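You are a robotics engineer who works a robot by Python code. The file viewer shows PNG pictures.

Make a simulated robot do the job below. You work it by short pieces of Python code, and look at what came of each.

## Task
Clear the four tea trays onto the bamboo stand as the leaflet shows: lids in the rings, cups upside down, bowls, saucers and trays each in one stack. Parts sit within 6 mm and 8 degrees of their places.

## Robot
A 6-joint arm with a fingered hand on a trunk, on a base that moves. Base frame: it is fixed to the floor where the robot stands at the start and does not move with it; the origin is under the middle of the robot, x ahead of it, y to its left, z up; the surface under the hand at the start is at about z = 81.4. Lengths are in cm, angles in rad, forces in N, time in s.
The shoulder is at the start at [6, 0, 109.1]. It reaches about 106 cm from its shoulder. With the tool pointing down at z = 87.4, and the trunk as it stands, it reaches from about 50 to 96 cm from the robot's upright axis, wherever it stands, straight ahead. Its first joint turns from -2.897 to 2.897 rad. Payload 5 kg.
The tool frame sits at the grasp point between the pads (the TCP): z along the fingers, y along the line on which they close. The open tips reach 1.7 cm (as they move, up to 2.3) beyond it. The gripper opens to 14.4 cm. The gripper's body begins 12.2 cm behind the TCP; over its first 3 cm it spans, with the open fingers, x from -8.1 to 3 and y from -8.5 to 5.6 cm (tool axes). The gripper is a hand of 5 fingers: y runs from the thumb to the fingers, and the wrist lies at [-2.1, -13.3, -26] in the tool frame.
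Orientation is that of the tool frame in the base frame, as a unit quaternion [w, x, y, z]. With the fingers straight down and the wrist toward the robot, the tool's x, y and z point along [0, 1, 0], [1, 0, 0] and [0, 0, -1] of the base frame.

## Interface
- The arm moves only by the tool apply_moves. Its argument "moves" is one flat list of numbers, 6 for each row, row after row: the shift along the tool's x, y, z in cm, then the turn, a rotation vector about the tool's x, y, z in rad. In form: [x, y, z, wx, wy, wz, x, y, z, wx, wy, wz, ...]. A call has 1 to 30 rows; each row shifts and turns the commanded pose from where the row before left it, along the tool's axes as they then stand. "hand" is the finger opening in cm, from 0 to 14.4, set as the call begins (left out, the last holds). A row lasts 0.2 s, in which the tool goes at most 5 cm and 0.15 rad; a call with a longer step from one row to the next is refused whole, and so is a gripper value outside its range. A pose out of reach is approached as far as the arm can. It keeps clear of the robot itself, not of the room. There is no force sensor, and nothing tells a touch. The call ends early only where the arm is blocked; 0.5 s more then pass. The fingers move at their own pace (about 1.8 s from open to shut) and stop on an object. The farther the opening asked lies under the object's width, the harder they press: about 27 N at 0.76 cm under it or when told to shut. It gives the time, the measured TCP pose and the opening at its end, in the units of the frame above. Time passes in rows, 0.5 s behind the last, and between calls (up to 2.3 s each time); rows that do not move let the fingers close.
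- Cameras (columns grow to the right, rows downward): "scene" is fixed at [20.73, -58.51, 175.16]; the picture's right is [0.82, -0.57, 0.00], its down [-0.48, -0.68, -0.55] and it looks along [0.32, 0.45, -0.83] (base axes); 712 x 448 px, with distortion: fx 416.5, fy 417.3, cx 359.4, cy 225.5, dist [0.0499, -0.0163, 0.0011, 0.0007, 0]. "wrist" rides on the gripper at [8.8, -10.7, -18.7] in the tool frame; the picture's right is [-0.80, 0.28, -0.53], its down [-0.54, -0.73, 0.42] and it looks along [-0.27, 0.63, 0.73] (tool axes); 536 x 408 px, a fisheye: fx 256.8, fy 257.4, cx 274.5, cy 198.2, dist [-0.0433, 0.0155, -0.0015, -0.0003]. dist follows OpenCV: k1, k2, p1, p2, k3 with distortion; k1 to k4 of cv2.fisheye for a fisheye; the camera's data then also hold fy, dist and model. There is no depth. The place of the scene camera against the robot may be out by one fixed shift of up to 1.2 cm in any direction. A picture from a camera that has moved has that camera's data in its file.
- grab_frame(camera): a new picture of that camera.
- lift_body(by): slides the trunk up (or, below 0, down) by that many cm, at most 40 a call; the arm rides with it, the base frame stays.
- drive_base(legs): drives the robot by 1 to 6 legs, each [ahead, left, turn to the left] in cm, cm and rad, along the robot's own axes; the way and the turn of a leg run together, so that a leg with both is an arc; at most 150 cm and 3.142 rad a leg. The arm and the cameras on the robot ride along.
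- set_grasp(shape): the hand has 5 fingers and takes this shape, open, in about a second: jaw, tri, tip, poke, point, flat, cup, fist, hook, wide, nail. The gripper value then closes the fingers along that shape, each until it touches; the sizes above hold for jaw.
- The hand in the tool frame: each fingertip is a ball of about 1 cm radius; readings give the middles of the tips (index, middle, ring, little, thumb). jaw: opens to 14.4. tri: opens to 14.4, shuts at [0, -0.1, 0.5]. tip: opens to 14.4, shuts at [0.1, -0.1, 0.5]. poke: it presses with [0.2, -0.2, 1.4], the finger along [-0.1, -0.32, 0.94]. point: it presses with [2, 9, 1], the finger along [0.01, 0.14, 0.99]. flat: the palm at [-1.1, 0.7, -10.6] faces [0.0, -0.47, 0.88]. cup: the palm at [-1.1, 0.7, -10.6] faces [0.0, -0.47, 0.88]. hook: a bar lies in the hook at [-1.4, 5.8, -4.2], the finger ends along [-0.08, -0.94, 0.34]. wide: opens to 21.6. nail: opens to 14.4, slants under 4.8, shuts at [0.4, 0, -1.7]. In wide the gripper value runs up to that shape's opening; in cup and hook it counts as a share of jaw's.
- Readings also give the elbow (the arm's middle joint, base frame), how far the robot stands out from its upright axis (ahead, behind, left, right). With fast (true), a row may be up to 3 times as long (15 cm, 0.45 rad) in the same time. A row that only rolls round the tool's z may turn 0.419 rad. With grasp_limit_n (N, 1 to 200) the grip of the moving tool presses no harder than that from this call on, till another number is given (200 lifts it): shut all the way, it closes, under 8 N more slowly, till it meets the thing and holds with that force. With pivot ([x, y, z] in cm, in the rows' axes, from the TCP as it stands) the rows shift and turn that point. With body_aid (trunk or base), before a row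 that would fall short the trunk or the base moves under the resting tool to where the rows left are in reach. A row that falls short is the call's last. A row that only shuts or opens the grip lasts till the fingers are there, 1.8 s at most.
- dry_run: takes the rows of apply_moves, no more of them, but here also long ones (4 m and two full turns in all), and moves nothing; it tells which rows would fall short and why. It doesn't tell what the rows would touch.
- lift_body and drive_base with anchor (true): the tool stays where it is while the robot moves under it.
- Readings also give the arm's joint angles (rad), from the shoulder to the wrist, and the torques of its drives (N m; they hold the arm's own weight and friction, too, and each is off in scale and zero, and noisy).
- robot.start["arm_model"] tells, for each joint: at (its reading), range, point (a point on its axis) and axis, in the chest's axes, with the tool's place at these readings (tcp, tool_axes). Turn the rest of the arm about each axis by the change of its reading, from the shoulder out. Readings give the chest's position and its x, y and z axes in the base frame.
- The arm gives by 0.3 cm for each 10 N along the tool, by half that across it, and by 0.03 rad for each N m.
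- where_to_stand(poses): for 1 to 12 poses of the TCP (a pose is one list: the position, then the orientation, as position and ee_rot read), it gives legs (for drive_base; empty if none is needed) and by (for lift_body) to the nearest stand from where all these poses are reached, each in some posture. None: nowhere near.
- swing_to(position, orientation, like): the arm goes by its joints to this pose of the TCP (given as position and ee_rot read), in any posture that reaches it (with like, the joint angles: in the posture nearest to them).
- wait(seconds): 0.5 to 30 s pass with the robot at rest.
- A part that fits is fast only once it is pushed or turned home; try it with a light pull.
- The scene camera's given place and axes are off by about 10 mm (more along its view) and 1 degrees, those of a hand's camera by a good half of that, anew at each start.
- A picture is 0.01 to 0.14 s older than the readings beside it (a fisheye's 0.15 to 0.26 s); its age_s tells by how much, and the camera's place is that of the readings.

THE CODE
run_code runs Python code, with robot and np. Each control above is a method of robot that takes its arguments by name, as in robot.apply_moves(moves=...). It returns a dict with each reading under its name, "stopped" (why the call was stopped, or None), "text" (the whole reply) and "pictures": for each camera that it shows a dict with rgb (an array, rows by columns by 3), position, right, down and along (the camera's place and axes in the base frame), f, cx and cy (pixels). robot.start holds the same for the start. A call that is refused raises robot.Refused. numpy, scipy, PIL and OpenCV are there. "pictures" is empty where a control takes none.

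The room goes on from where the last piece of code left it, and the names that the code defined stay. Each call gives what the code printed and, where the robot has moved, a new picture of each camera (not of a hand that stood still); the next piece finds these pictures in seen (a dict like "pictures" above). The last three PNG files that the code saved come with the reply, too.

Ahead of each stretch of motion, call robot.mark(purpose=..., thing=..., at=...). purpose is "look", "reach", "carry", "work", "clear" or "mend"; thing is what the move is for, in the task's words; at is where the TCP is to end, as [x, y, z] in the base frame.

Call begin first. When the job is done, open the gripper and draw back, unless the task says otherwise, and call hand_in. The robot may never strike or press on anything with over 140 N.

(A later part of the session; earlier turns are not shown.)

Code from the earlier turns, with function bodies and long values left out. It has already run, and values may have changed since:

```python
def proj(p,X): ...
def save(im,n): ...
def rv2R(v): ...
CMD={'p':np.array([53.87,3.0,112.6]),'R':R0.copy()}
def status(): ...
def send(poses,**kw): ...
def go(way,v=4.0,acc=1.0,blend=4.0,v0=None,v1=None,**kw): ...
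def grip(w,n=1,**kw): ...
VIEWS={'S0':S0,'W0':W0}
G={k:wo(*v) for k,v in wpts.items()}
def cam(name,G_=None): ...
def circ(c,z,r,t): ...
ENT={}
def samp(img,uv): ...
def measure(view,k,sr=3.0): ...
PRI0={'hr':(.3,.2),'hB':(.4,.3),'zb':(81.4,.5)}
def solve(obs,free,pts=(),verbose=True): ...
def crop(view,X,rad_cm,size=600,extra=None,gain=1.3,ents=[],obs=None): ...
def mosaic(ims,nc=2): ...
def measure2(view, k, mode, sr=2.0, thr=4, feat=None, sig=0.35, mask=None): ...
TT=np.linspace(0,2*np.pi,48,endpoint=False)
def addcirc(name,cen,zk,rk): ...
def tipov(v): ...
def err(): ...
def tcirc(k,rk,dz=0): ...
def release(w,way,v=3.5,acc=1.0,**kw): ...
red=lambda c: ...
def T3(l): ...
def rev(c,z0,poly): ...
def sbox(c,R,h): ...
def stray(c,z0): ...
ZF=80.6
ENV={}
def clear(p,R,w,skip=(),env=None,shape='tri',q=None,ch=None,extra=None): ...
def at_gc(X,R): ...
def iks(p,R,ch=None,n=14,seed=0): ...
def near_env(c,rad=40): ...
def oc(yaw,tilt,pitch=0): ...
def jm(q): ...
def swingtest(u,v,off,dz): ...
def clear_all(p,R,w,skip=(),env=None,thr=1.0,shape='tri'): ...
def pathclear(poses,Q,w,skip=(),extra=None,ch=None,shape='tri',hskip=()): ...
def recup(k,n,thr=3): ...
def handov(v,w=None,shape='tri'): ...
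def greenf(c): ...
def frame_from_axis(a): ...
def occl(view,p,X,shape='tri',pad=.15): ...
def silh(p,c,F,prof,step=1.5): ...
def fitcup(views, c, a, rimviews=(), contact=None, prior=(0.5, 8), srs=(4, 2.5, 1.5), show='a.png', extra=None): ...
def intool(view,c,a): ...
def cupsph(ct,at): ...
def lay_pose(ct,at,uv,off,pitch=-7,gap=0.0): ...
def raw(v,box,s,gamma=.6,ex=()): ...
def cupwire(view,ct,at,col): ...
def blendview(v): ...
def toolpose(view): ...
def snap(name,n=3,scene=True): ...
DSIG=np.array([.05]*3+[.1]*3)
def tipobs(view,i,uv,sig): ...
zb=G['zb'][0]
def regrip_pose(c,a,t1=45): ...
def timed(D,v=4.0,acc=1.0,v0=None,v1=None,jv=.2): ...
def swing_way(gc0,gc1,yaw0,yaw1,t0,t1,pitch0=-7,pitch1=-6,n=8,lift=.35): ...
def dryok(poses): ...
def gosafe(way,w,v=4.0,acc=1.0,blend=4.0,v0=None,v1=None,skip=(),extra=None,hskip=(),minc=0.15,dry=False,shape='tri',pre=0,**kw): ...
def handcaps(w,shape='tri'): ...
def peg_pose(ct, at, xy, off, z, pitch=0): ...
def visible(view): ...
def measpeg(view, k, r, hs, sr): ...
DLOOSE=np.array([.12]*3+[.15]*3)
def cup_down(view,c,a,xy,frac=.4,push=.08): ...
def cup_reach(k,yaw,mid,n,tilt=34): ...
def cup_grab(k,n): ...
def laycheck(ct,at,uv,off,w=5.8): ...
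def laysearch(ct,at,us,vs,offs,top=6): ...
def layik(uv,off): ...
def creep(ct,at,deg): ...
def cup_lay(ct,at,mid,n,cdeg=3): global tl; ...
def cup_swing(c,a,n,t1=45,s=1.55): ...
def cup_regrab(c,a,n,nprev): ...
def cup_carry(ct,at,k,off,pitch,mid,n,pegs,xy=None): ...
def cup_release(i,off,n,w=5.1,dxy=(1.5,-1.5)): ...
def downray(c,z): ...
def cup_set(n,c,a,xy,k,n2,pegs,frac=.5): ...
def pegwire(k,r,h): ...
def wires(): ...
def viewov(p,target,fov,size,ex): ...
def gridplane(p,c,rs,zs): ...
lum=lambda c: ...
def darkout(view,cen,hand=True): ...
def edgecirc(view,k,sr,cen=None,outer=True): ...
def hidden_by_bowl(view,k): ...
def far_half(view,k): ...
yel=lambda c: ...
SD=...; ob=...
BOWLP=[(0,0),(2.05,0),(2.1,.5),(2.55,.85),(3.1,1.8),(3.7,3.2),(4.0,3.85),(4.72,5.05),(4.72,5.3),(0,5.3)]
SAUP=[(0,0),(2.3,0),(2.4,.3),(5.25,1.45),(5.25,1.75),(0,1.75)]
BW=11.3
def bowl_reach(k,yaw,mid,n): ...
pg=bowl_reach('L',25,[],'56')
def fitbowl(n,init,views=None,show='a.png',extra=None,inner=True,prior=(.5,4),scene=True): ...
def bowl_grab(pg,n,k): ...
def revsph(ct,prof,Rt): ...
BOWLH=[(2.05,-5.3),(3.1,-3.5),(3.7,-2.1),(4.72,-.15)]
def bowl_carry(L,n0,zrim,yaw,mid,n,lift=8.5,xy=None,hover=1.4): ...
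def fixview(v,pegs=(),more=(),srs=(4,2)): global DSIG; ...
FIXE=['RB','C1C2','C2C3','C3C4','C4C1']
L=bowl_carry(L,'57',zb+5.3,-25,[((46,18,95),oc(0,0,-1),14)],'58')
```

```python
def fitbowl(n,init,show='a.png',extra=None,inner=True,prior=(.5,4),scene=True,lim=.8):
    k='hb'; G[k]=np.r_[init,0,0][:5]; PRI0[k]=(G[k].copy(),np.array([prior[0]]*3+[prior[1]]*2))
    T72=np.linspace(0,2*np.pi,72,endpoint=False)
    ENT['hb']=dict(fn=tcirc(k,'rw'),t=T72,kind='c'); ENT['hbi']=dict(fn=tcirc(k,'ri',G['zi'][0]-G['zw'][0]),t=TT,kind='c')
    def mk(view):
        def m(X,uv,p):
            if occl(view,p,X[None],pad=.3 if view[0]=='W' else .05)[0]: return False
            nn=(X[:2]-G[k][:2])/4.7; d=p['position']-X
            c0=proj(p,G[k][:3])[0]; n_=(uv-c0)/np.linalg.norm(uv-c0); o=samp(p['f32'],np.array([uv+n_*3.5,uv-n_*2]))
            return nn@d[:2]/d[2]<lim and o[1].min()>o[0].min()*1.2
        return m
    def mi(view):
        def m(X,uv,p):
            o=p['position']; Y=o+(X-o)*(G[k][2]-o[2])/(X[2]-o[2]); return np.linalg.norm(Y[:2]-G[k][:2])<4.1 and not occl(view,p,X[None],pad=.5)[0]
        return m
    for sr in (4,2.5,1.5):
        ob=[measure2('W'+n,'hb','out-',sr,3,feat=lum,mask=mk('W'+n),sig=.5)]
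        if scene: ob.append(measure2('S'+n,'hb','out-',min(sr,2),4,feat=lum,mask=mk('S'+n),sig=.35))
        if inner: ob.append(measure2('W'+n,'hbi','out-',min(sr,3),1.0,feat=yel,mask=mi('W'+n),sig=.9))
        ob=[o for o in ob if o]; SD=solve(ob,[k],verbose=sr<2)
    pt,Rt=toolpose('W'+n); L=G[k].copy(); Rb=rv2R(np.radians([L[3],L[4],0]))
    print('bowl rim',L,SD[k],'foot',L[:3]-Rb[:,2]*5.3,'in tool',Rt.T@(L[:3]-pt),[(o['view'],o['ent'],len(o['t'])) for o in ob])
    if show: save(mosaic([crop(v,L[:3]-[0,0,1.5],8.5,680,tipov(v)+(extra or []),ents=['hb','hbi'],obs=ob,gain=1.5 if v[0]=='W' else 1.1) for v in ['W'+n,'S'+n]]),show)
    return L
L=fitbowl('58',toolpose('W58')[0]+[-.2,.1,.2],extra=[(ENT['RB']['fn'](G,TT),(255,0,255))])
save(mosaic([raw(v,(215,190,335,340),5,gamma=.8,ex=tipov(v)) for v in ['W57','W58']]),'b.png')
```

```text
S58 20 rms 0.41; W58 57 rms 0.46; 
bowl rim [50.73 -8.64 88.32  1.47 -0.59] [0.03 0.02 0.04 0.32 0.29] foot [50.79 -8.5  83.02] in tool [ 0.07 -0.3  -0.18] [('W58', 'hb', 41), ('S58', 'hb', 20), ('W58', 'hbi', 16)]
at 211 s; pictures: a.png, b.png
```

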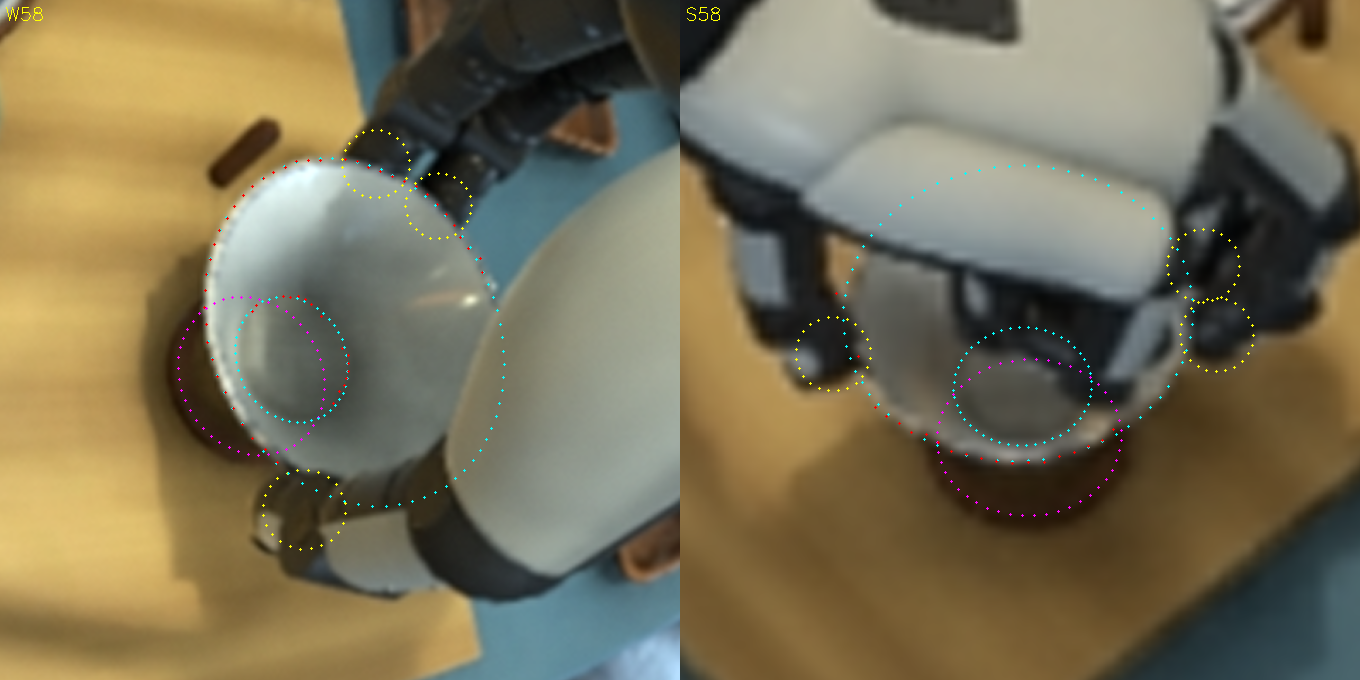

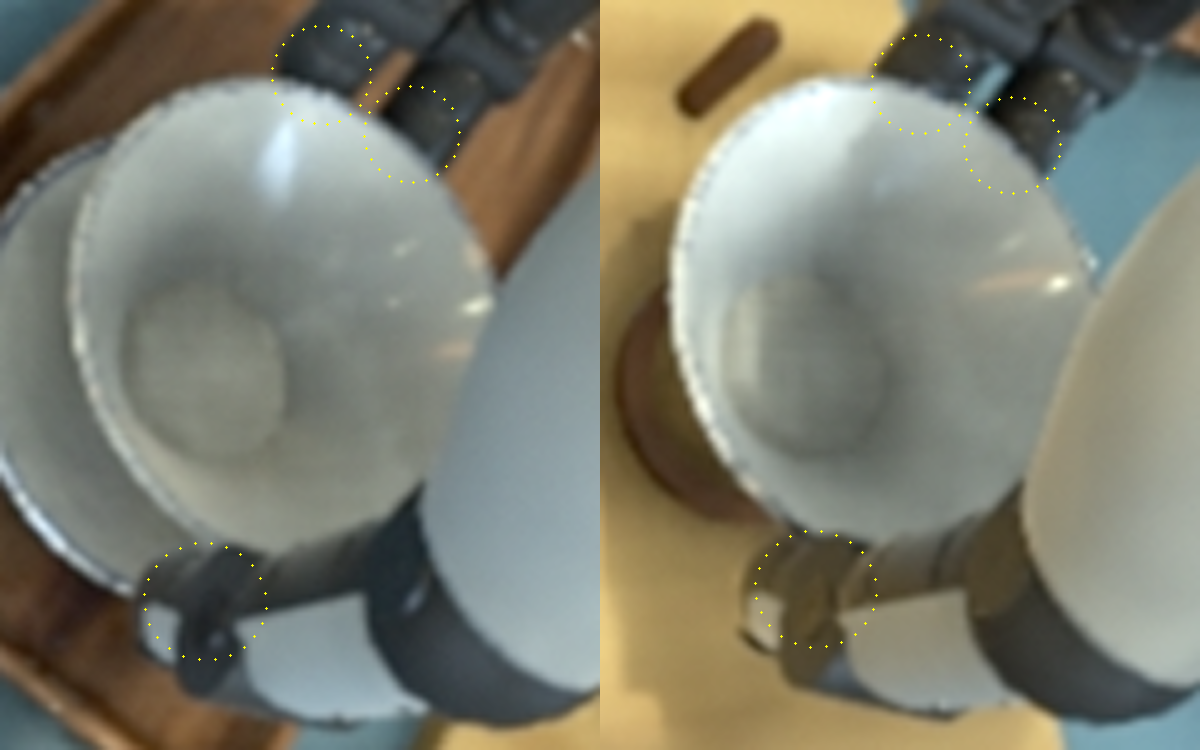

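```python
import inspect
print(status())
```

```text
t 210.5 pos [51.08 -8.78 88.15] err [ 0.02 -0.08  0.1 ] roterr deg [-0.01  0.09  0.25] open 8.33 stopped None ch [-7.89, -0.16, 81.33]
  tips [[1.17, 4.97, 0.64], [-1.21, 4.93, 0.56], [-3.57, -0.47, -9.28], [-5.16, -0.79, -9.99], [-0.1, -5.42, 0.36]] q [0.124, -0.148, 0.0, 1.881, -0.51, 0.918, 0.195] tau [0.65, -13.69, -0.8, -12.66, -0.57, -2.8, -0.01]
None
at 211 s; pictures: none, as the robot has not moved
```

```python
print(L, CMD['p'], G['RB'])
pp=CMD['p']+np.array([0.06,-0.02,-1.68])
robot.mark(purpose='carry',thing='bowl',at=pp.tolist())
go([(pp,None)],v=1.2,acc=.5)
snap('59',4); fixview('W59',pegs=())
pt,Rt=toolpose('W58'); ct=Rt.T@(L[:3]-pt); pt,Rt=toolpose('W59')
L2=fitbowl('59',pt+Rt@ct,extra=[(ENT['RB']['fn'](G,TT),(255,0,255))])
```

```text
[50.73 -8.64 88.32  1.47 -0.59] [51.06 -8.7  88.05] [50.86 -8.58]
rows 4 err 0.000 min|q5| 0.86 dq [0.01 0.   0.01 0.01 0.02 0.03] margin [2.74 1.32 0.64 2.34 1.94 2.76] qend [ 0.12 -0.14  1.92 -0.52  0.86  0.25]
t 211.6 pos [51.03 -8.65 86.47] err [-0.09  0.07  0.1 ] roterr deg [-0.11  0.03  0.25] open 8.28 stopped None ch [-7.89, -0.16, 81.33]
  tips [[1.27, 5.0, 0.58], [-1.21, 4.93, 0.56], [-3.57, -0.47, -9.28], [-5.16, -0.79, -9.99], [0.03, -5.52, 0.4]] q [0.124, -0.141, 0.0, 1.915, -0.506, 0.871, 0.223] tau [1.59, -12.79, -0.68, -12.91, -0.54, -2.54, -0.21]
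W59 145 rms 0.63; 
W59 [-0.03 -0.08 -0.1  -0.17  0.3  -0.16] tool shift [-0.05 -0.02  0.14] [('T2', 4), ('T3', 9), ('S1', 6), ('S2', 1), ('S3', 6), ('C1C2', 16), ('C2C3', 7), ('C3C4', 11), ('L3', 44), ('L4', 41)]
S59 22 rms 0.29; W59 61 rms 0.45; 
bowl rim [50.82 -8.58 86.65  1.4  -0.88] [0.02 0.02 0.04 0.3  0.27] foot [50.9  -8.45 81.35] in tool [ 0.05 -0.2  -0.02] [('W59', 'hb', 43), ('S59', 'hb', 22), ('W59', 'hbi', 18)]
at 212 s; pictures: scene, wrist, a.png
```

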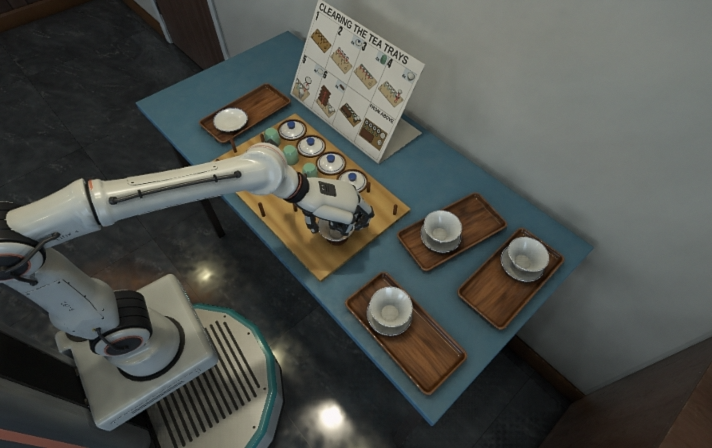

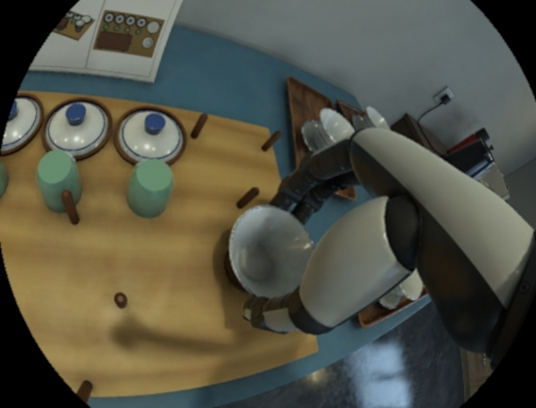

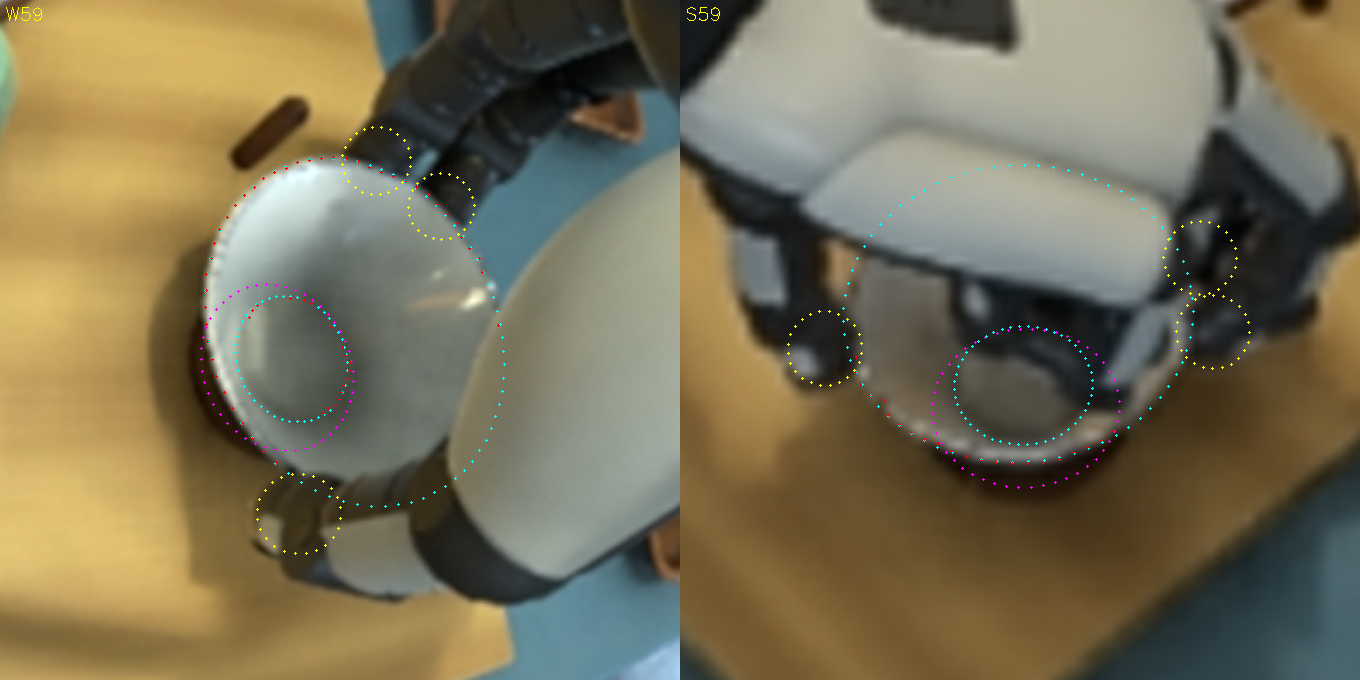

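```python
pp=CMD['p']+[0,0,-.14]
go([(pp,None)],v=1,acc=.5)
ENV['stack']=rev(G['RB'],81.41,BOWLP)
robot.mark(purpose='clear',thing='bowl',at=(pp+[0,0,6]).tolist())
release(BW,[(pp+[0,0,3.0],None)],v=2.5,v1=2.5) if False else None
grip(BW,1)
snap('60',3)
Rg=oc(-30,0,-1); pg=at_gc(np.r_[G['wA'],85.85],Rg)+Rg[:,1]*.12
print(clear_all(CMD['p'],CMD['R'],BW,thr=1.5), clear_all(pg,Rg,BW,thr=1.5))
way=[(pp+[0,0,7.5],None,4),(pg+[0,0,8.0],Rg,4),(pg+[0,0,2.6],Rg)]
gosafe(way,BW,v=4.5,acc=1.1,dry=True);
```

```text
rows 1 err 0.000 min|q5| 0.86 dq [0.01 0.   0.01 0.01 0.01 0.03] margin [2.74 1.33 0.64 2.34 1.99 2.75] qend [ 0.12 -0.14  1.92 -0.52  0.86  0.25]
t 212.2 pos [50.97 -8.76 86.38] err [-0.15 -0.04  0.15] roterr deg [-0.01  0.09  0.25] open 8.06 stopped None ch [-7.89, -0.16, 81.33]
  tips [[1.29, 4.9, 0.57], [-1.19, 4.8, 0.58], [-3.57, -0.47, -9.28], [-5.16, -0.79, -9.99], [-0.03, -5.28, 0.52]] q [0.124, -0.141, 0.0, 1.918, -0.506, 0.867, 0.225] tau [1.56, -13.38, -0.71, -12.42, -0.43, -2.99, -0.1]
t 213.9 pos [50.97 -8.74 86.39] err [-0.15 -0.02  0.16] roterr deg [-0.01  0.09  0.25] open 11.22 stopped None ch [-7.89, -0.16, 81.33]
  tips [[1.22, 6.53, 0.47], [-1.24, 6.67, 0.52], [-3.46, -1.01, -8.06], [-5.11, -1.21, -8.91], [-0.01, -6.78, 0.38]] q [0.124, -0.143, 0.0, 1.92, -0.506, 0.867, 0.227] tau [1.49, -13.0, -1.01, -12.15, -0.53, -2.71, -0.15]
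[(0.86, 'stack', 'thumb'), (1.4, 'S3', 'index')] [(0.96, 'bA', 'thumb')]
rows 12 err 0.000 min|q5| 0.87 dq [0.1  0.05 0.07 0.07 0.08 0.1 ] margin [2.22 1.32 0.65 2.34 1.81 2.58] qend [ 0.64  0.06  1.64 -0.14  0.91 -0.4 ]
clear [0.72, 1.28, 3.55, 5.54, 6.22, 8.06, 6.83, 6.41, 6.26, 3.85, 2.28, 1.67] (0.72, 'stack', 'thumb')
at 214 s; pictures: scene, wrist
```

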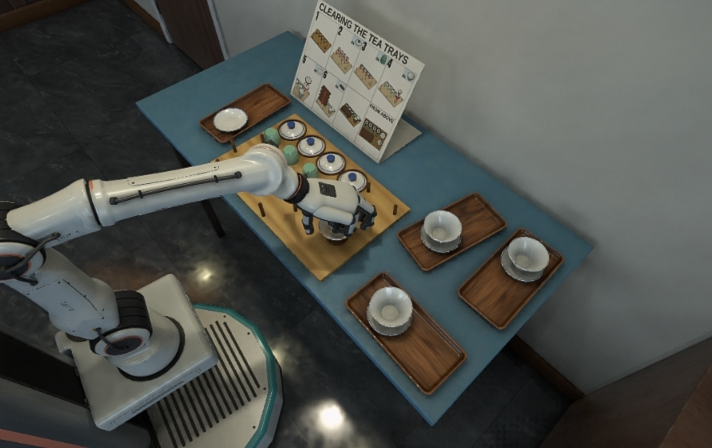

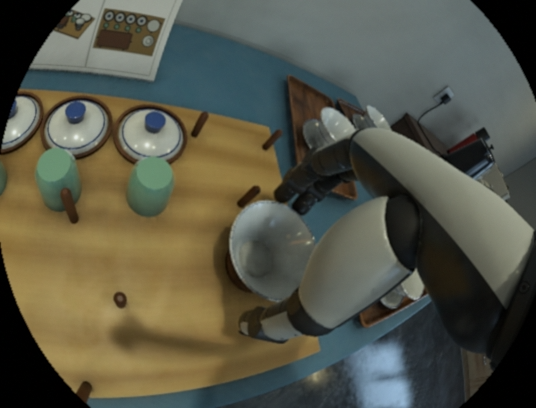

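```python
fixview('W60',pegs=())
L3=fitbowl('60',np.r_[G['RB'],86.7],extra=[(ENT['RB']['fn'](G,TT),(255,0,255))])
```

```text
W60 141 rms 0.62; 
W60 [-0.11  0.01  0.02 -0.08  0.31 -0.12] tool shift [-0.03 -0.03 -0.02] [('T2', 4), ('T3', 9), ('S1', 6), ('S2', 1), ('S3', 2), ('C1C2', 16), ('C2C3', 7), ('C3C4', 11), ('L3', 42), ('L4', 43)]
S60 19 rms 0.21; W60 56 rms 0.46; 
bowl rim [51.11 -8.52 86.71  0.92 -1.63] [0.02 0.02 0.04 0.33 0.28] foot [51.26 -8.44 81.41] in tool [ 0.26  0.04 -0.37] [('W60', 'hb', 47), ('S60', 'hb', 19), ('W60', 'hbi', 9)]
at 214 s; pictures: a.png
```

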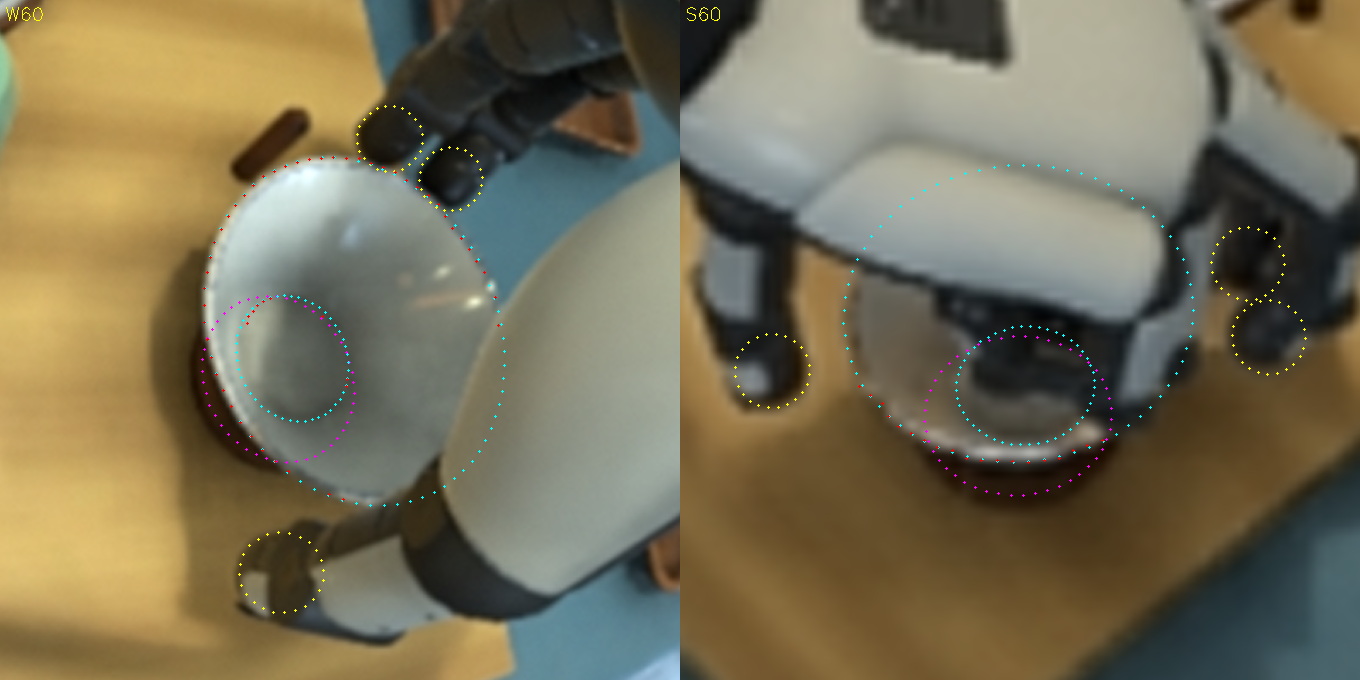

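```python
ENV['stack']=rev(L3[:2],81.41,BOWLP)
p0=CMD['p']+[.1,.05,0]
pg=bowl_reach('A',-30,[(p0+[0,0,7.0],None,4)],'61')
fixview('W61',pegs=())
LA=fitbowl('61',np.r_[G['wA'],86.52])
```

```text
[(0.96, 'bA', 'thumb')]
rows 12 err 0.000 min|q5| 0.87 dq [0.1  0.05 0.06 0.07 0.07 0.1 ] margin [2.22 1.32 0.65 2.34 1.82 2.59] qend [ 0.64  0.06  1.64 -0.14  0.91 -0.4 ]
clear [0.92, 1.37, 3.46, 5.13, 5.87, 7.81, 6.41, 5.91, 5.92, 3.79, 2.27, 1.67] (0.92, 'stack', 'thumb')
t 216.7 pos [ 48.92 -33.71  89.01] err [-0.14 -0.15  0.01] roterr deg [0.08 0.22 0.  ] open 11.22 stopped None ch [-7.88, -0.21, 81.33]
  tips [[1.22, 6.53, 0.47], [-1.24, 6.67, 0.52], [-3.47, -0.96, -7.9], [-5.16, -1.19, -8.79], [-0.02, -6.72, 0.45]] q [0.646, 0.068, 0.0, 1.628, -0.14, 0.923, -0.415] tau [0.13, -17.82, -0.89, -12.92, 0.48, -2.54, 0.09]
W61 11 rms 0.13; 
W61 [ 0.18 -0.07 -0.17  0.09  0.    0.12] tool shift [ 0.   -0.04  0.26] [('S2', 6), ('C1C2', 4), ('C3C4', 1)]
S61 19 rms 0.39; W61 84 rms 0.44; 
bowl rim [ 48.93 -33.46  86.6    1.03   0.75] [0.02 0.02 0.04 0.29 0.26] foot [ 48.86 -33.37  81.3 ] in tool [ 0.23 -0.16  2.65] [('W61', 'hb', 55), ('S61', 'hb', 19), ('W61', 'hbi', 29)]
at 217 s; pictures: scene, wrist, a.png
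```

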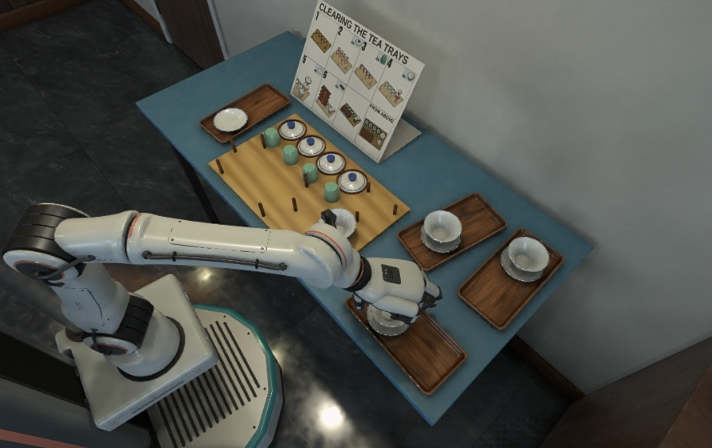

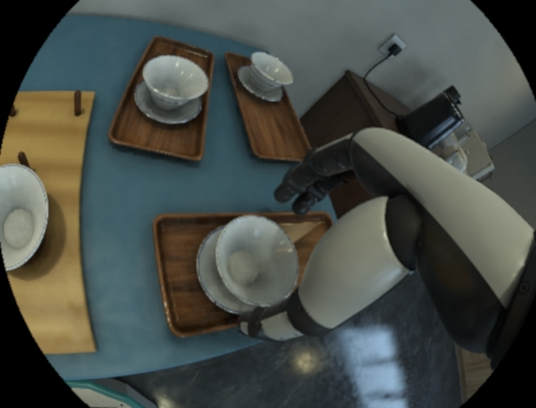

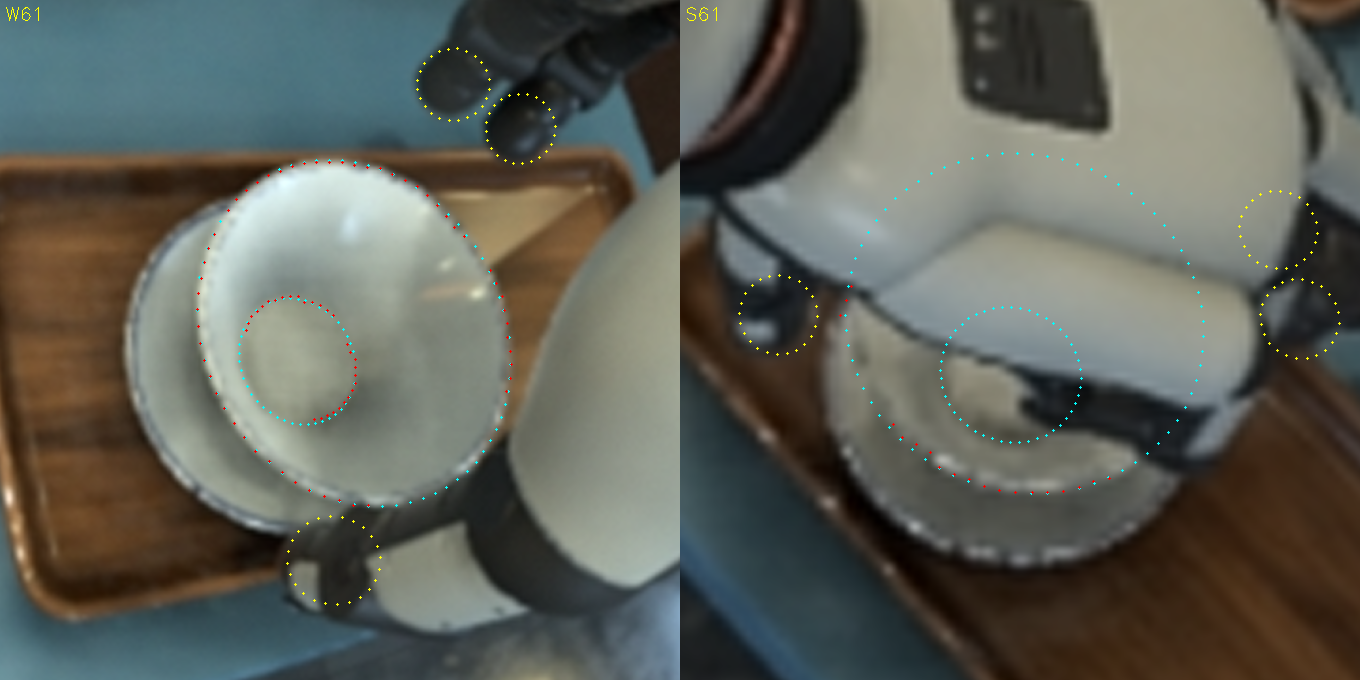

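```python
pg=pg+[-.02,.03,.08]
LA=bowl_grab(pg,'62','A')
```

```text
rows 4 err 0.000 min|q5| 0.84 dq [0.01 0.   0.02 0.01 0.03 0.02] margin [2.22 1.53 0.87 2.72 1.94 2.59] qend [ 0.64  0.07  1.7  -0.11  0.84 -0.39]
t 218.0 pos [ 49.11 -33.65  86.48] err [-0.04 -0.16  0.  ] roterr deg [-0.08  0.27 -0.  ] open 11.22 stopped None ch [-7.88, -0.21, 81.33]
  tips [[1.22, 6.53, 0.47], [-1.24, 6.67, 0.52], [-3.47, -0.96, -7.9], [-5.16, -1.19, -8.79], [-0.02, -6.72, 0.45]] q [0.642, 0.073, 0.0, 1.686, -0.115, 0.848, -0.4] tau [0.9, -18.2, -0.95, -12.78, 0.42, -2.56, 0.02]
t 219.5 pos [ 49.11 -33.65  86.49] err [-0.04 -0.16  0.01] roterr deg [-0.18  0.21 -0.  ] open 8.5 stopped None ch [-7.88, -0.21, 81.33]
  tips [[1.1, 5.03, 0.42], [-1.23, 5.06, 0.47], [-3.47, -0.96, -7.9], [-5.16, -1.24, -8.79], [0.06, -5.74, 0.45]] q [0.642, 0.072, 0.0, 1.686, -0.115, 0.848, -0.398] tau [1.44, -18.05, -0.85, -12.84, 0.43, -2.67, 0.06]
S62 25 rms 0.65; W62 69 rms 0.35; 
bowl rim [ 48.87 -33.55  86.38  -0.44   0.2 ] [0.02 0.03 0.05 0.27 0.27] foot [ 48.85 -33.59  81.08] in tool [-0.04 -0.21  0.11] [('W62', 'hb', 40), ('S62', 'hb', 25), ('W62', 'hbi', 29)]
at 219 s; pictures: scene, wrist, a.png
```

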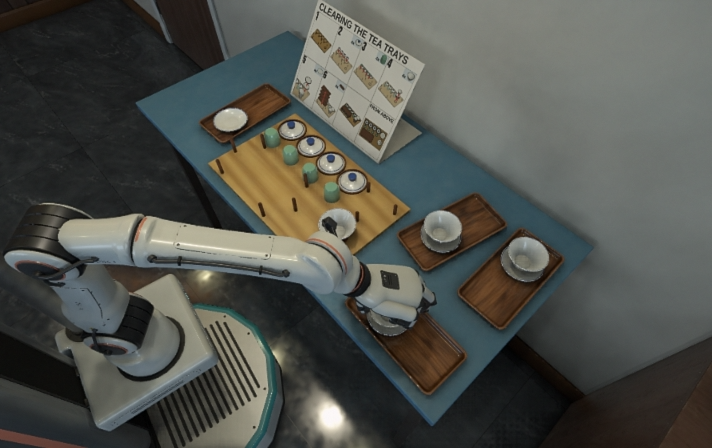

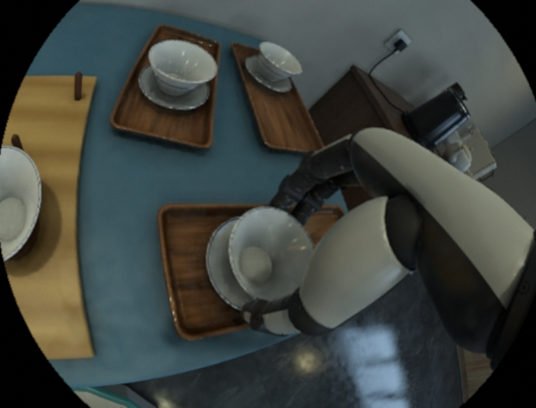

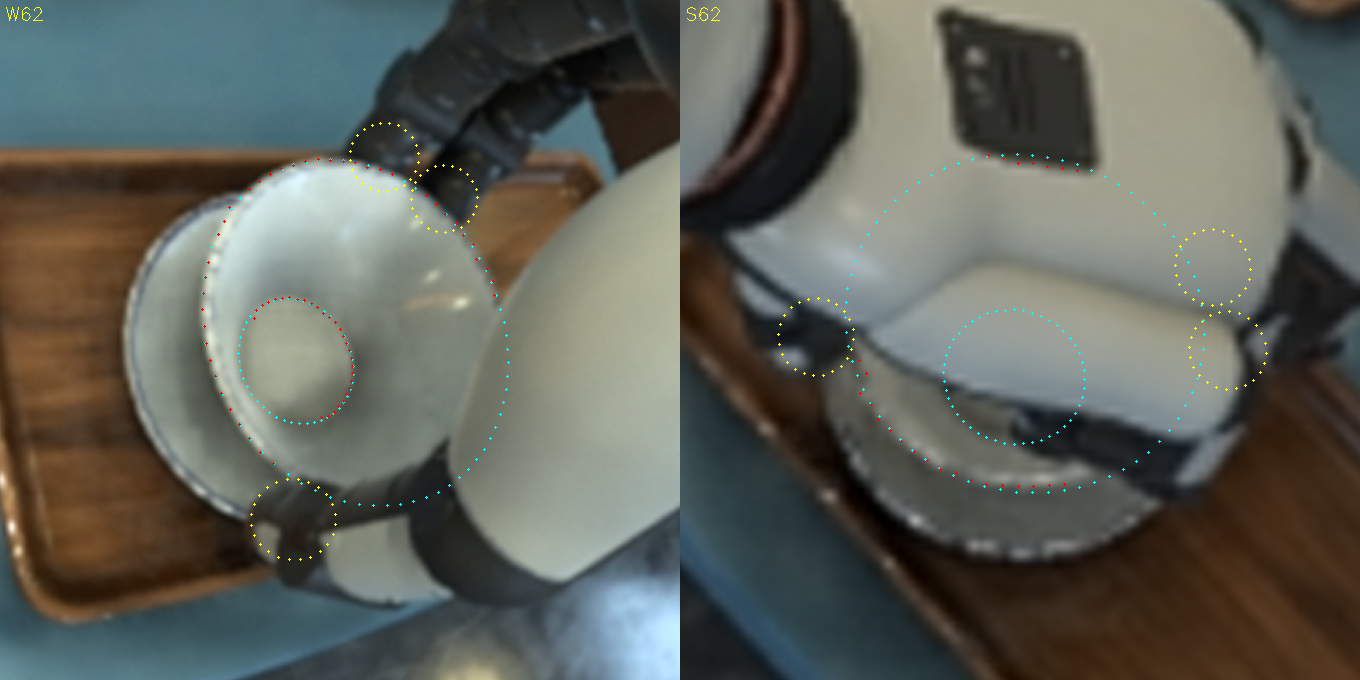

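```python
LA[:3]=[48.9,-33.52,86.5]
XY=np.array([51.0,-8.55])
LA2=bowl_carry(LA,'62',88.1,-25,[],'63',lift=9.0,xy=XY,hover=1.6)
```

```text
rows 15 err 0.000 min|q5| 0.85 dq [0.08 0.05 0.06 0.06 0.07 0.08] margin [2.22 1.32 0.72 2.33 1.76 2.59] qend [ 0.11 -0.14  1.85 -0.53  0.96  0.19]
clear [3.03, 4.23, 6.1, 8.62, 11.15, 11.67, 11.69, 9.36, 7.8, 7.19, 6.89, 4.98, 3.14, 1.96, 1.43] (1.43, 'stack', 'thumb')
held  [-0.62, 0.59, 2.46, 4.98, 7.45, 7.84, 8.08, 6.32, 3.82, 3.48, 3.24, 1.31, -0.56, -1.75, -1.53] (-1.75, 'stack')
t 223.0 pos [51.14 -8.67 89.75] err [-0.04 -0.04  0.06] roterr deg [-0.01  0.09 -0.16] open 8.35 stopped None ch [-7.89, -0.16, 81.33]
  tips [[1.17, 4.98, 0.69], [-1.19, 4.99, 0.49], [-3.61, -0.67, -9.28], [-5.23, -0.79, -9.97], [0.08, -5.48, 0.39]] q [0.12, -0.145, 0.0, 1.84, -0.518, 0.965, 0.176] tau [-0.01, -12.16, -0.71, -12.68, -0.59, -2.93, 0.0]
W63 165 rms 0.57; 
W63 [-0.08  0.   -0.05 -0.02  0.19 -0.17] tool shift [-0.03  0.02  0.04] [('T2', 5), ('T3', 9), ('S1', 6), ('S2', 2), ('S3', 5), ('C1C2', 17), ('C2C3', 9), ('C3C4', 12), ('L2', 19), ('L3', 42), ('L4', 39)]
S63 23 rms 0.62; W63 52 rms 0.50; 
bowl rim [50.97 -8.64 89.66 -0.76 -0.35] [0.03 0.02 0.04 0.36 0.32] foot [51.   -8.71 84.36] in tool [-0.05 -0.14  0.11] [('W63', 'hb', 42), ('S63', 'hb', 23), ('W63', 'hbi', 10)]
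at 223 s; pictures: scene, wrist, a.png
```

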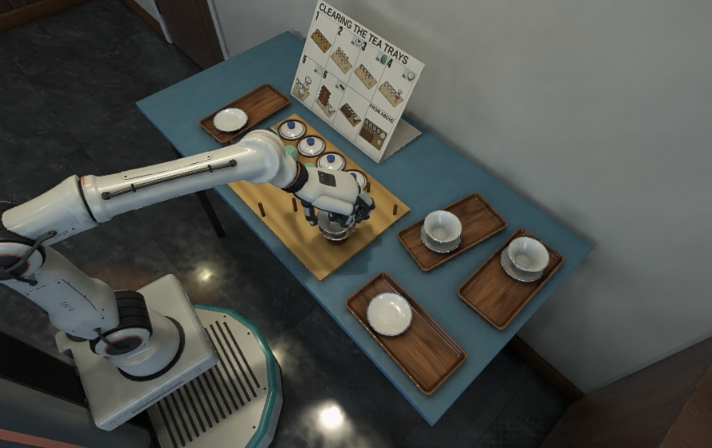

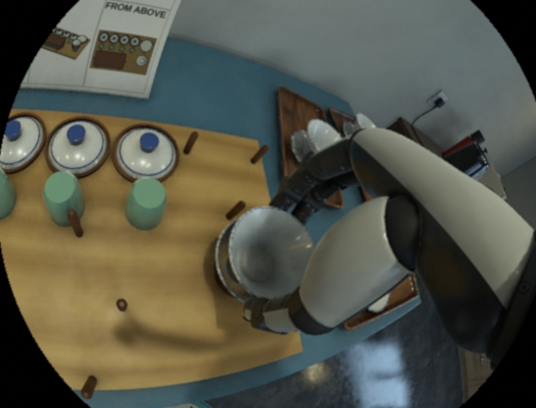

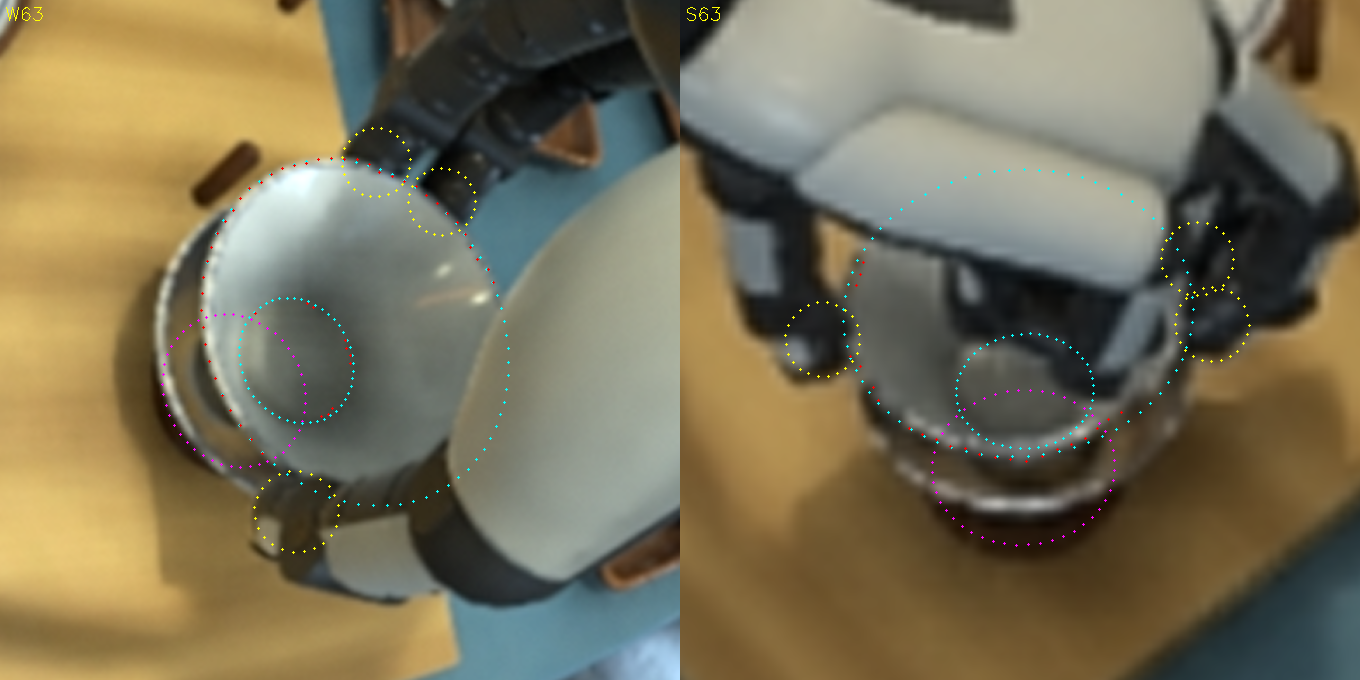

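```python
pp=CMD['p']+[0.03,0.07,-1.6]
go([(pp,None)],v=1.0,acc=.5)
snap('64',4); fixview('W64',pegs=())
pt,Rt=toolpose('W63'); ct=Rt.T@(LA2[:3]-pt); pt,Rt=toolpose('W64')
LA3=fitbowl('64',pt+Rt@ct,extra=[(circ(XY,86.7,4.74,TT),(255,0,255))])
```

```text
rows 4 err 0.000 min|q5| 0.91 dq [0.01 0.   0.01 0.01 0.01 0.02] margin [2.74 1.32 0.68 2.34 1.9  2.78] qend [ 0.11 -0.14  1.88 -0.52  0.91  0.22]
t 224.1 pos [51.31 -8.57 88.01] err [ 0.1  -0.01 -0.08] roterr deg [-0.01  0.09 -0.16] open 8.35 stopped None ch [-7.88, -0.16, 81.33]
  tips [[1.17, 4.98, 0.69], [-1.19, 4.99, 0.49], [-3.61, -0.67, -9.28], [-5.23, -0.79, -9.97], [0.08, -5.48, 0.39]] q [0.119, -0.141, 0.0, 1.876, -0.517, 0.92, 0.206] tau [1.65, -13.58, -1.43, -13.31, -0.41, -2.84, -0.03]
W64 143 rms 0.64; 
W64 [-0.01 -0.02 -0.25 -0.03  0.21 -0.15] tool shift [-0.12  0.06  0.24] [('T2', 4), ('T3', 9), ('S1', 6), ('S2', 1), ('S3', 2), ('C1C2', 17), ('C2C3', 8), ('C3C4', 12), ('L3', 42), ('L4', 42)]
S64 13 rms 0.28; W64 51 rms 0.42; 
bowl rim [50.84 -8.34 88.47  0.33  0.24] [0.03 0.02 0.05 0.32 0.33] foot [50.82 -8.31 83.17] in tool [ 0.04 -0.35 -0.21] [('W64', 'hb', 42), ('S64', 'hb', 13), ('W64', 'hbi', 9)]
at 224 s; pictures: scene, wrist, a.png
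```

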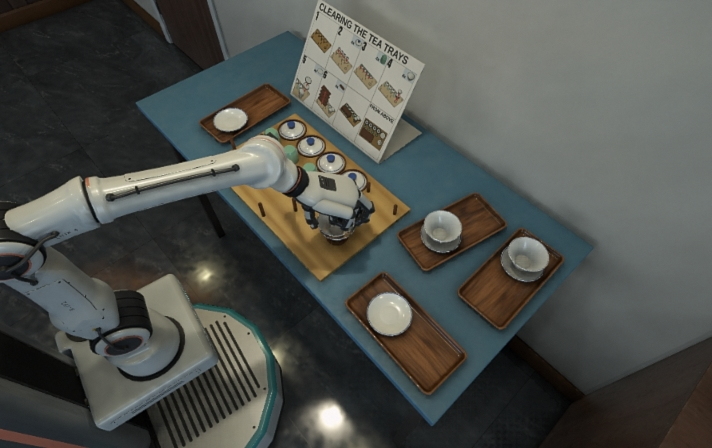

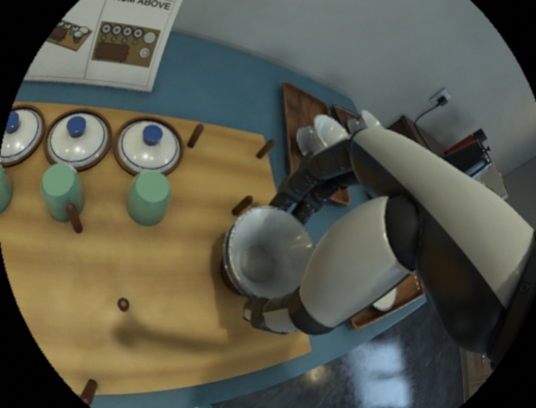

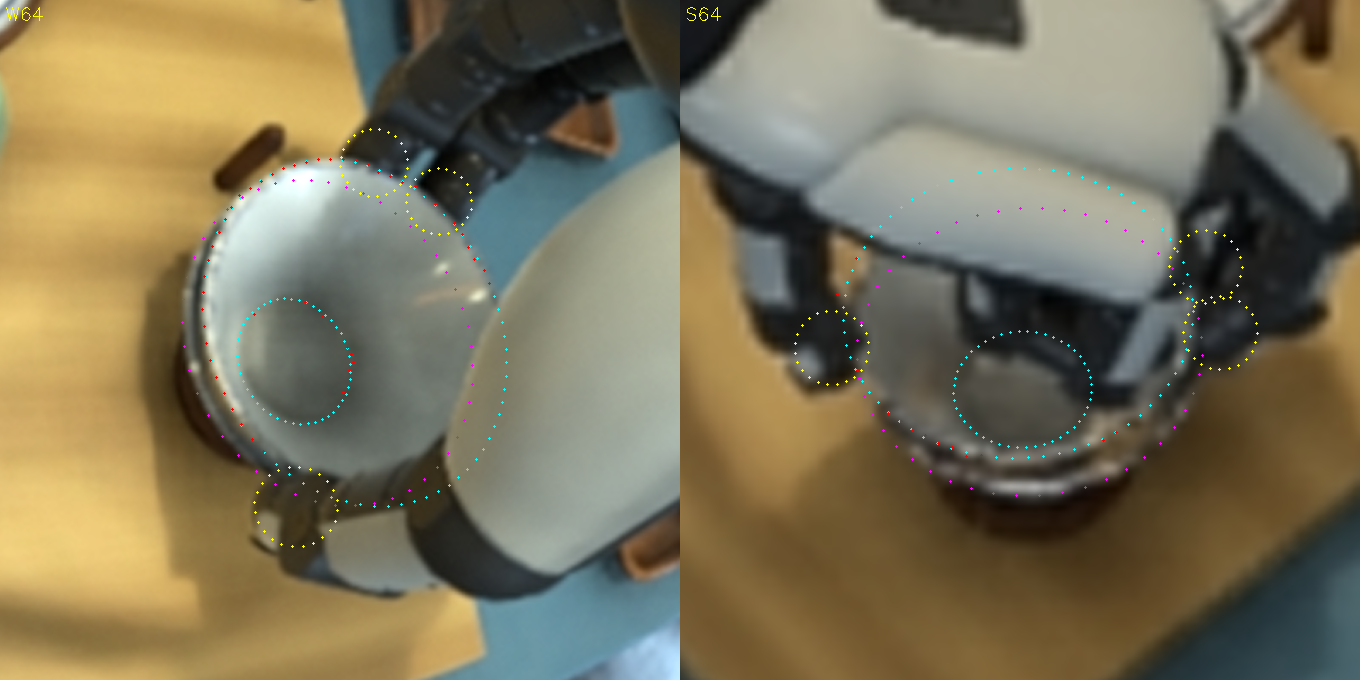

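```python
pp=CMD['p']+[-0.05,0.0,-.25]
go([(pp,None)],v=1.0,acc=.5)
```

```text
rows 1 err 0.000 min|q5| 0.91 dq [0.01 0.   0.01 0.01 0.01 0.02] margin [2.74 1.32 0.68 2.34 1.94 2.78] qend [ 0.11 -0.14  1.89 -0.52  0.91  0.23]
t 224.6 pos [51.11 -8.48 87.93] err [-0.05  0.08  0.09] roterr deg [-0.1   0.03 -0.16] open 8.35 stopped None ch [-7.89, -0.16, 81.33]
  tips [[1.17, 4.98, 0.69], [-1.19, 4.99, 0.49], [-3.61, -0.67, -9.28], [-5.23, -0.79, -9.97], [0.08, -5.48, 0.39]] q [0.117, -0.143, 0.0, 1.881, -0.518, 0.915, 0.213] tau [1.21, -13.42, -0.42, -12.84, -0.52, -2.76, 0.01]
at 225 s; pictures: scene, wrist
```

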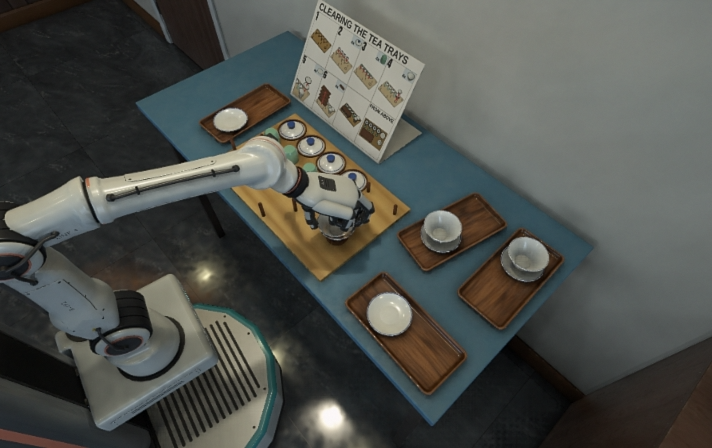

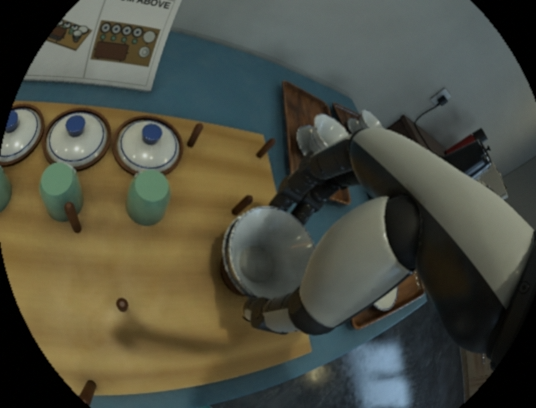

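```python
pp=CMD['p']+[0,-0.03,-.22]
go([(pp,None)],v=1.0,acc=.5)
```

```text
rows 1 err 0.000 min|q5| 0.90 dq [0.   0.   0.01 0.   0.01 0.02] margin [2.75 1.32 0.67 2.34 1.95 2.77] qend [ 0.11 -0.14  1.89 -0.52  0.9   0.23]
t 225.2 pos [51.2  -8.7  87.94] err [ 0.04 -0.11  0.32] roterr deg [-0.08 -0.23  0.09] open 8.36 stopped None ch [-7.89, -0.16, 81.34]
  tips [[1.17, 4.98, 0.69], [-1.19, 4.99, 0.49], [-3.61, -0.67, -9.28], [-5.23, -0.79, -9.97], [0.08, -5.48, 0.39]] q [0.119, -0.143, 0.0, 1.887, -0.517, 0.904, 0.216] tau [1.58, -12.35, -0.43, -11.27, -0.44, -1.96, -0.15]
at 225 s; pictures: scene, wrist
```

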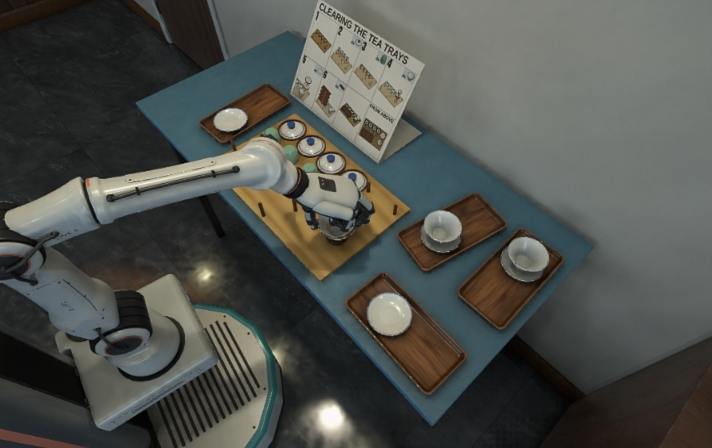

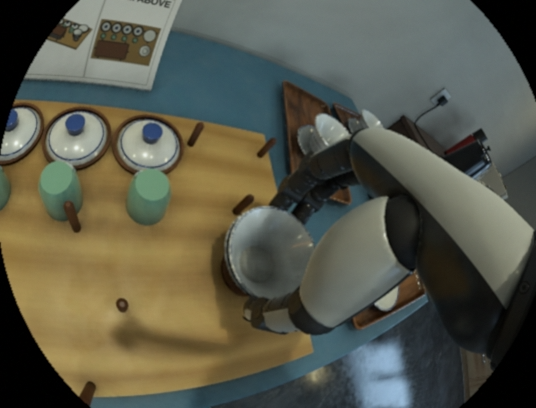

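```python
pp=CMD['p']+[0,0.03,.25]
robot.mark(purpose='clear',thing='bowl',at=(pp+[0,0,6]).tolist())
send([(pp,CMD['R'].copy())]*2,hand=BW)
snap('65',3); fixview('W65',pegs=())
LA4=fitbowl('65',np.r_[XY,88.1],extra=[(circ(XY,86.7,4.74,TT),(255,0,255))])
ENV['stack2']=rev(LA4[:2],82.8,BOWLP)
for yaw in (-10,-20,-30,-40):
    Rg=oc(yaw,0,-1); pg=at_gc(np.r_[G['wB'],85.93],Rg)+Rg[:,1]*.12
    print(yaw,clear_all(pg,Rg,BW,thr=2.5))
    gosafe([(pp+[0,0,7.0],None,4),(pg+[0,0,7.5],Rg,4),(pg+[0,0,2.6],Rg)],BW,v=4.5,acc=1.1,dry=True)
```

```text
t 226.0 pos [51.17 -8.77 87.81] err [ 0.01 -0.21 -0.06] roterr deg [-0.01  0.09 -0.07] open 8.96 stopped None ch [-7.89, -0.16, 81.33]
  tips [[1.23, 5.24, 0.57], [-1.21, 5.22, 0.49], [-3.61, -0.67, -9.28], [-5.31, -0.91, -10.09], [0.06, -5.73, 0.4]] q [0.119, -0.143, 0.0, 1.881, -0.517, 0.913, 0.211] tau [1.81, -11.86, -0.58, -12.96, -0.42, -2.51, -0.08]
W65 142 rms 0.63; 
W65 [-0.19 -0.04 -0.11 -0.03  0.25 -0.08] tool shift [-0.02  0.13  0.05] [('T2', 4), ('T3', 8), ('S1', 6), ('S2', 2), ('S3', 3), ('C1C2', 17), ('C2C3', 7), ('C3C4', 11), ('L3', 42), ('L4', 42)]
S65 18 rms 0.79; W65 53 rms 0.49; 
bowl rim [51.12 -8.72 87.46 -0.49 -2.42] [0.02 0.02 0.04 0.3  0.35] foot [51.34 -8.77 82.17] in tool [-0.11  0.03  0.42] [('W65', 'hb', 40), ('S65', 'hb', 18), ('W65', 'hbi', 13)]
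-10 [(0.95, 'bB', 'thumb')]
rows 12 err 0.000 min|q5| 0.91 dq [0.05 0.15 0.22 0.08 0.09 0.12] margin [2.5  1.32 0.67 2.33 1.54 2.43] qend [ 0.37  0.65  0.83 -0.19  1.19 -0.55]
clear [1.0, 1.81, 4.04, 4.96, 4.81, 5.04, 6.29, 6.15, 6.03, 4.1, 2.39, 1.72] (1.0, 'stack2', 'middle')
-20 [(0.95, 'bB', 'thumb')]
rows 12 err 0.000 min|q5| 0.91 dq [0.05 0.15 0.21 0.05 0.08 0.08] margin [2.53 1.32 0.68 2.33 1.57 2.67] qend [ 0.33  0.62  0.87 -0.33  1.15 -0.29]
clear [1.0, 1.78, 3.97, 4.96, 4.82, 4.87, 6.31, 6.16, 6.0, 4.05, 2.38, 1.72] (1.0, 'stack2', 'middle')
-30 [(0.95, 'bB', 'thumb')]
rows 12 err 0.000 min|q5| 0.91 dq [0.04 0.15 0.2  0.02 0.08 0.05] margin [2.57 1.32 0.68 2.33 1.55 2.79] qend [ 0.29  0.62  0.88 -0.49  1.18 -0.05]
clear [1.0, 1.77, 3.96, 4.96, 4.82, 4.82, 6.31, 6.16, 5.99, 4.04, 2.38, 1.72] (1.0, 'stack2', 'middle')
-40 [(0.95, 'bB', 'thumb')]
rows 12 err 0.000 min|q5| 0.91 dq [0.03 0.15 0.21 0.03 0.09 0.05] margin [2.61 1.32 0.68 2.19 1.49 2.79] qend [ 0.26  0.64  0.85 -0.65  1.25  0.16]
clear [1.0, 1.79, 4.0, 4.96, 4.81, 4.83, 6.3, 6.16, 5.99, 4.08, 2.38, 1.72] (1.0, 'stack2', 'middle')
at 226 s; pictures: scene, wrist, a.png
```

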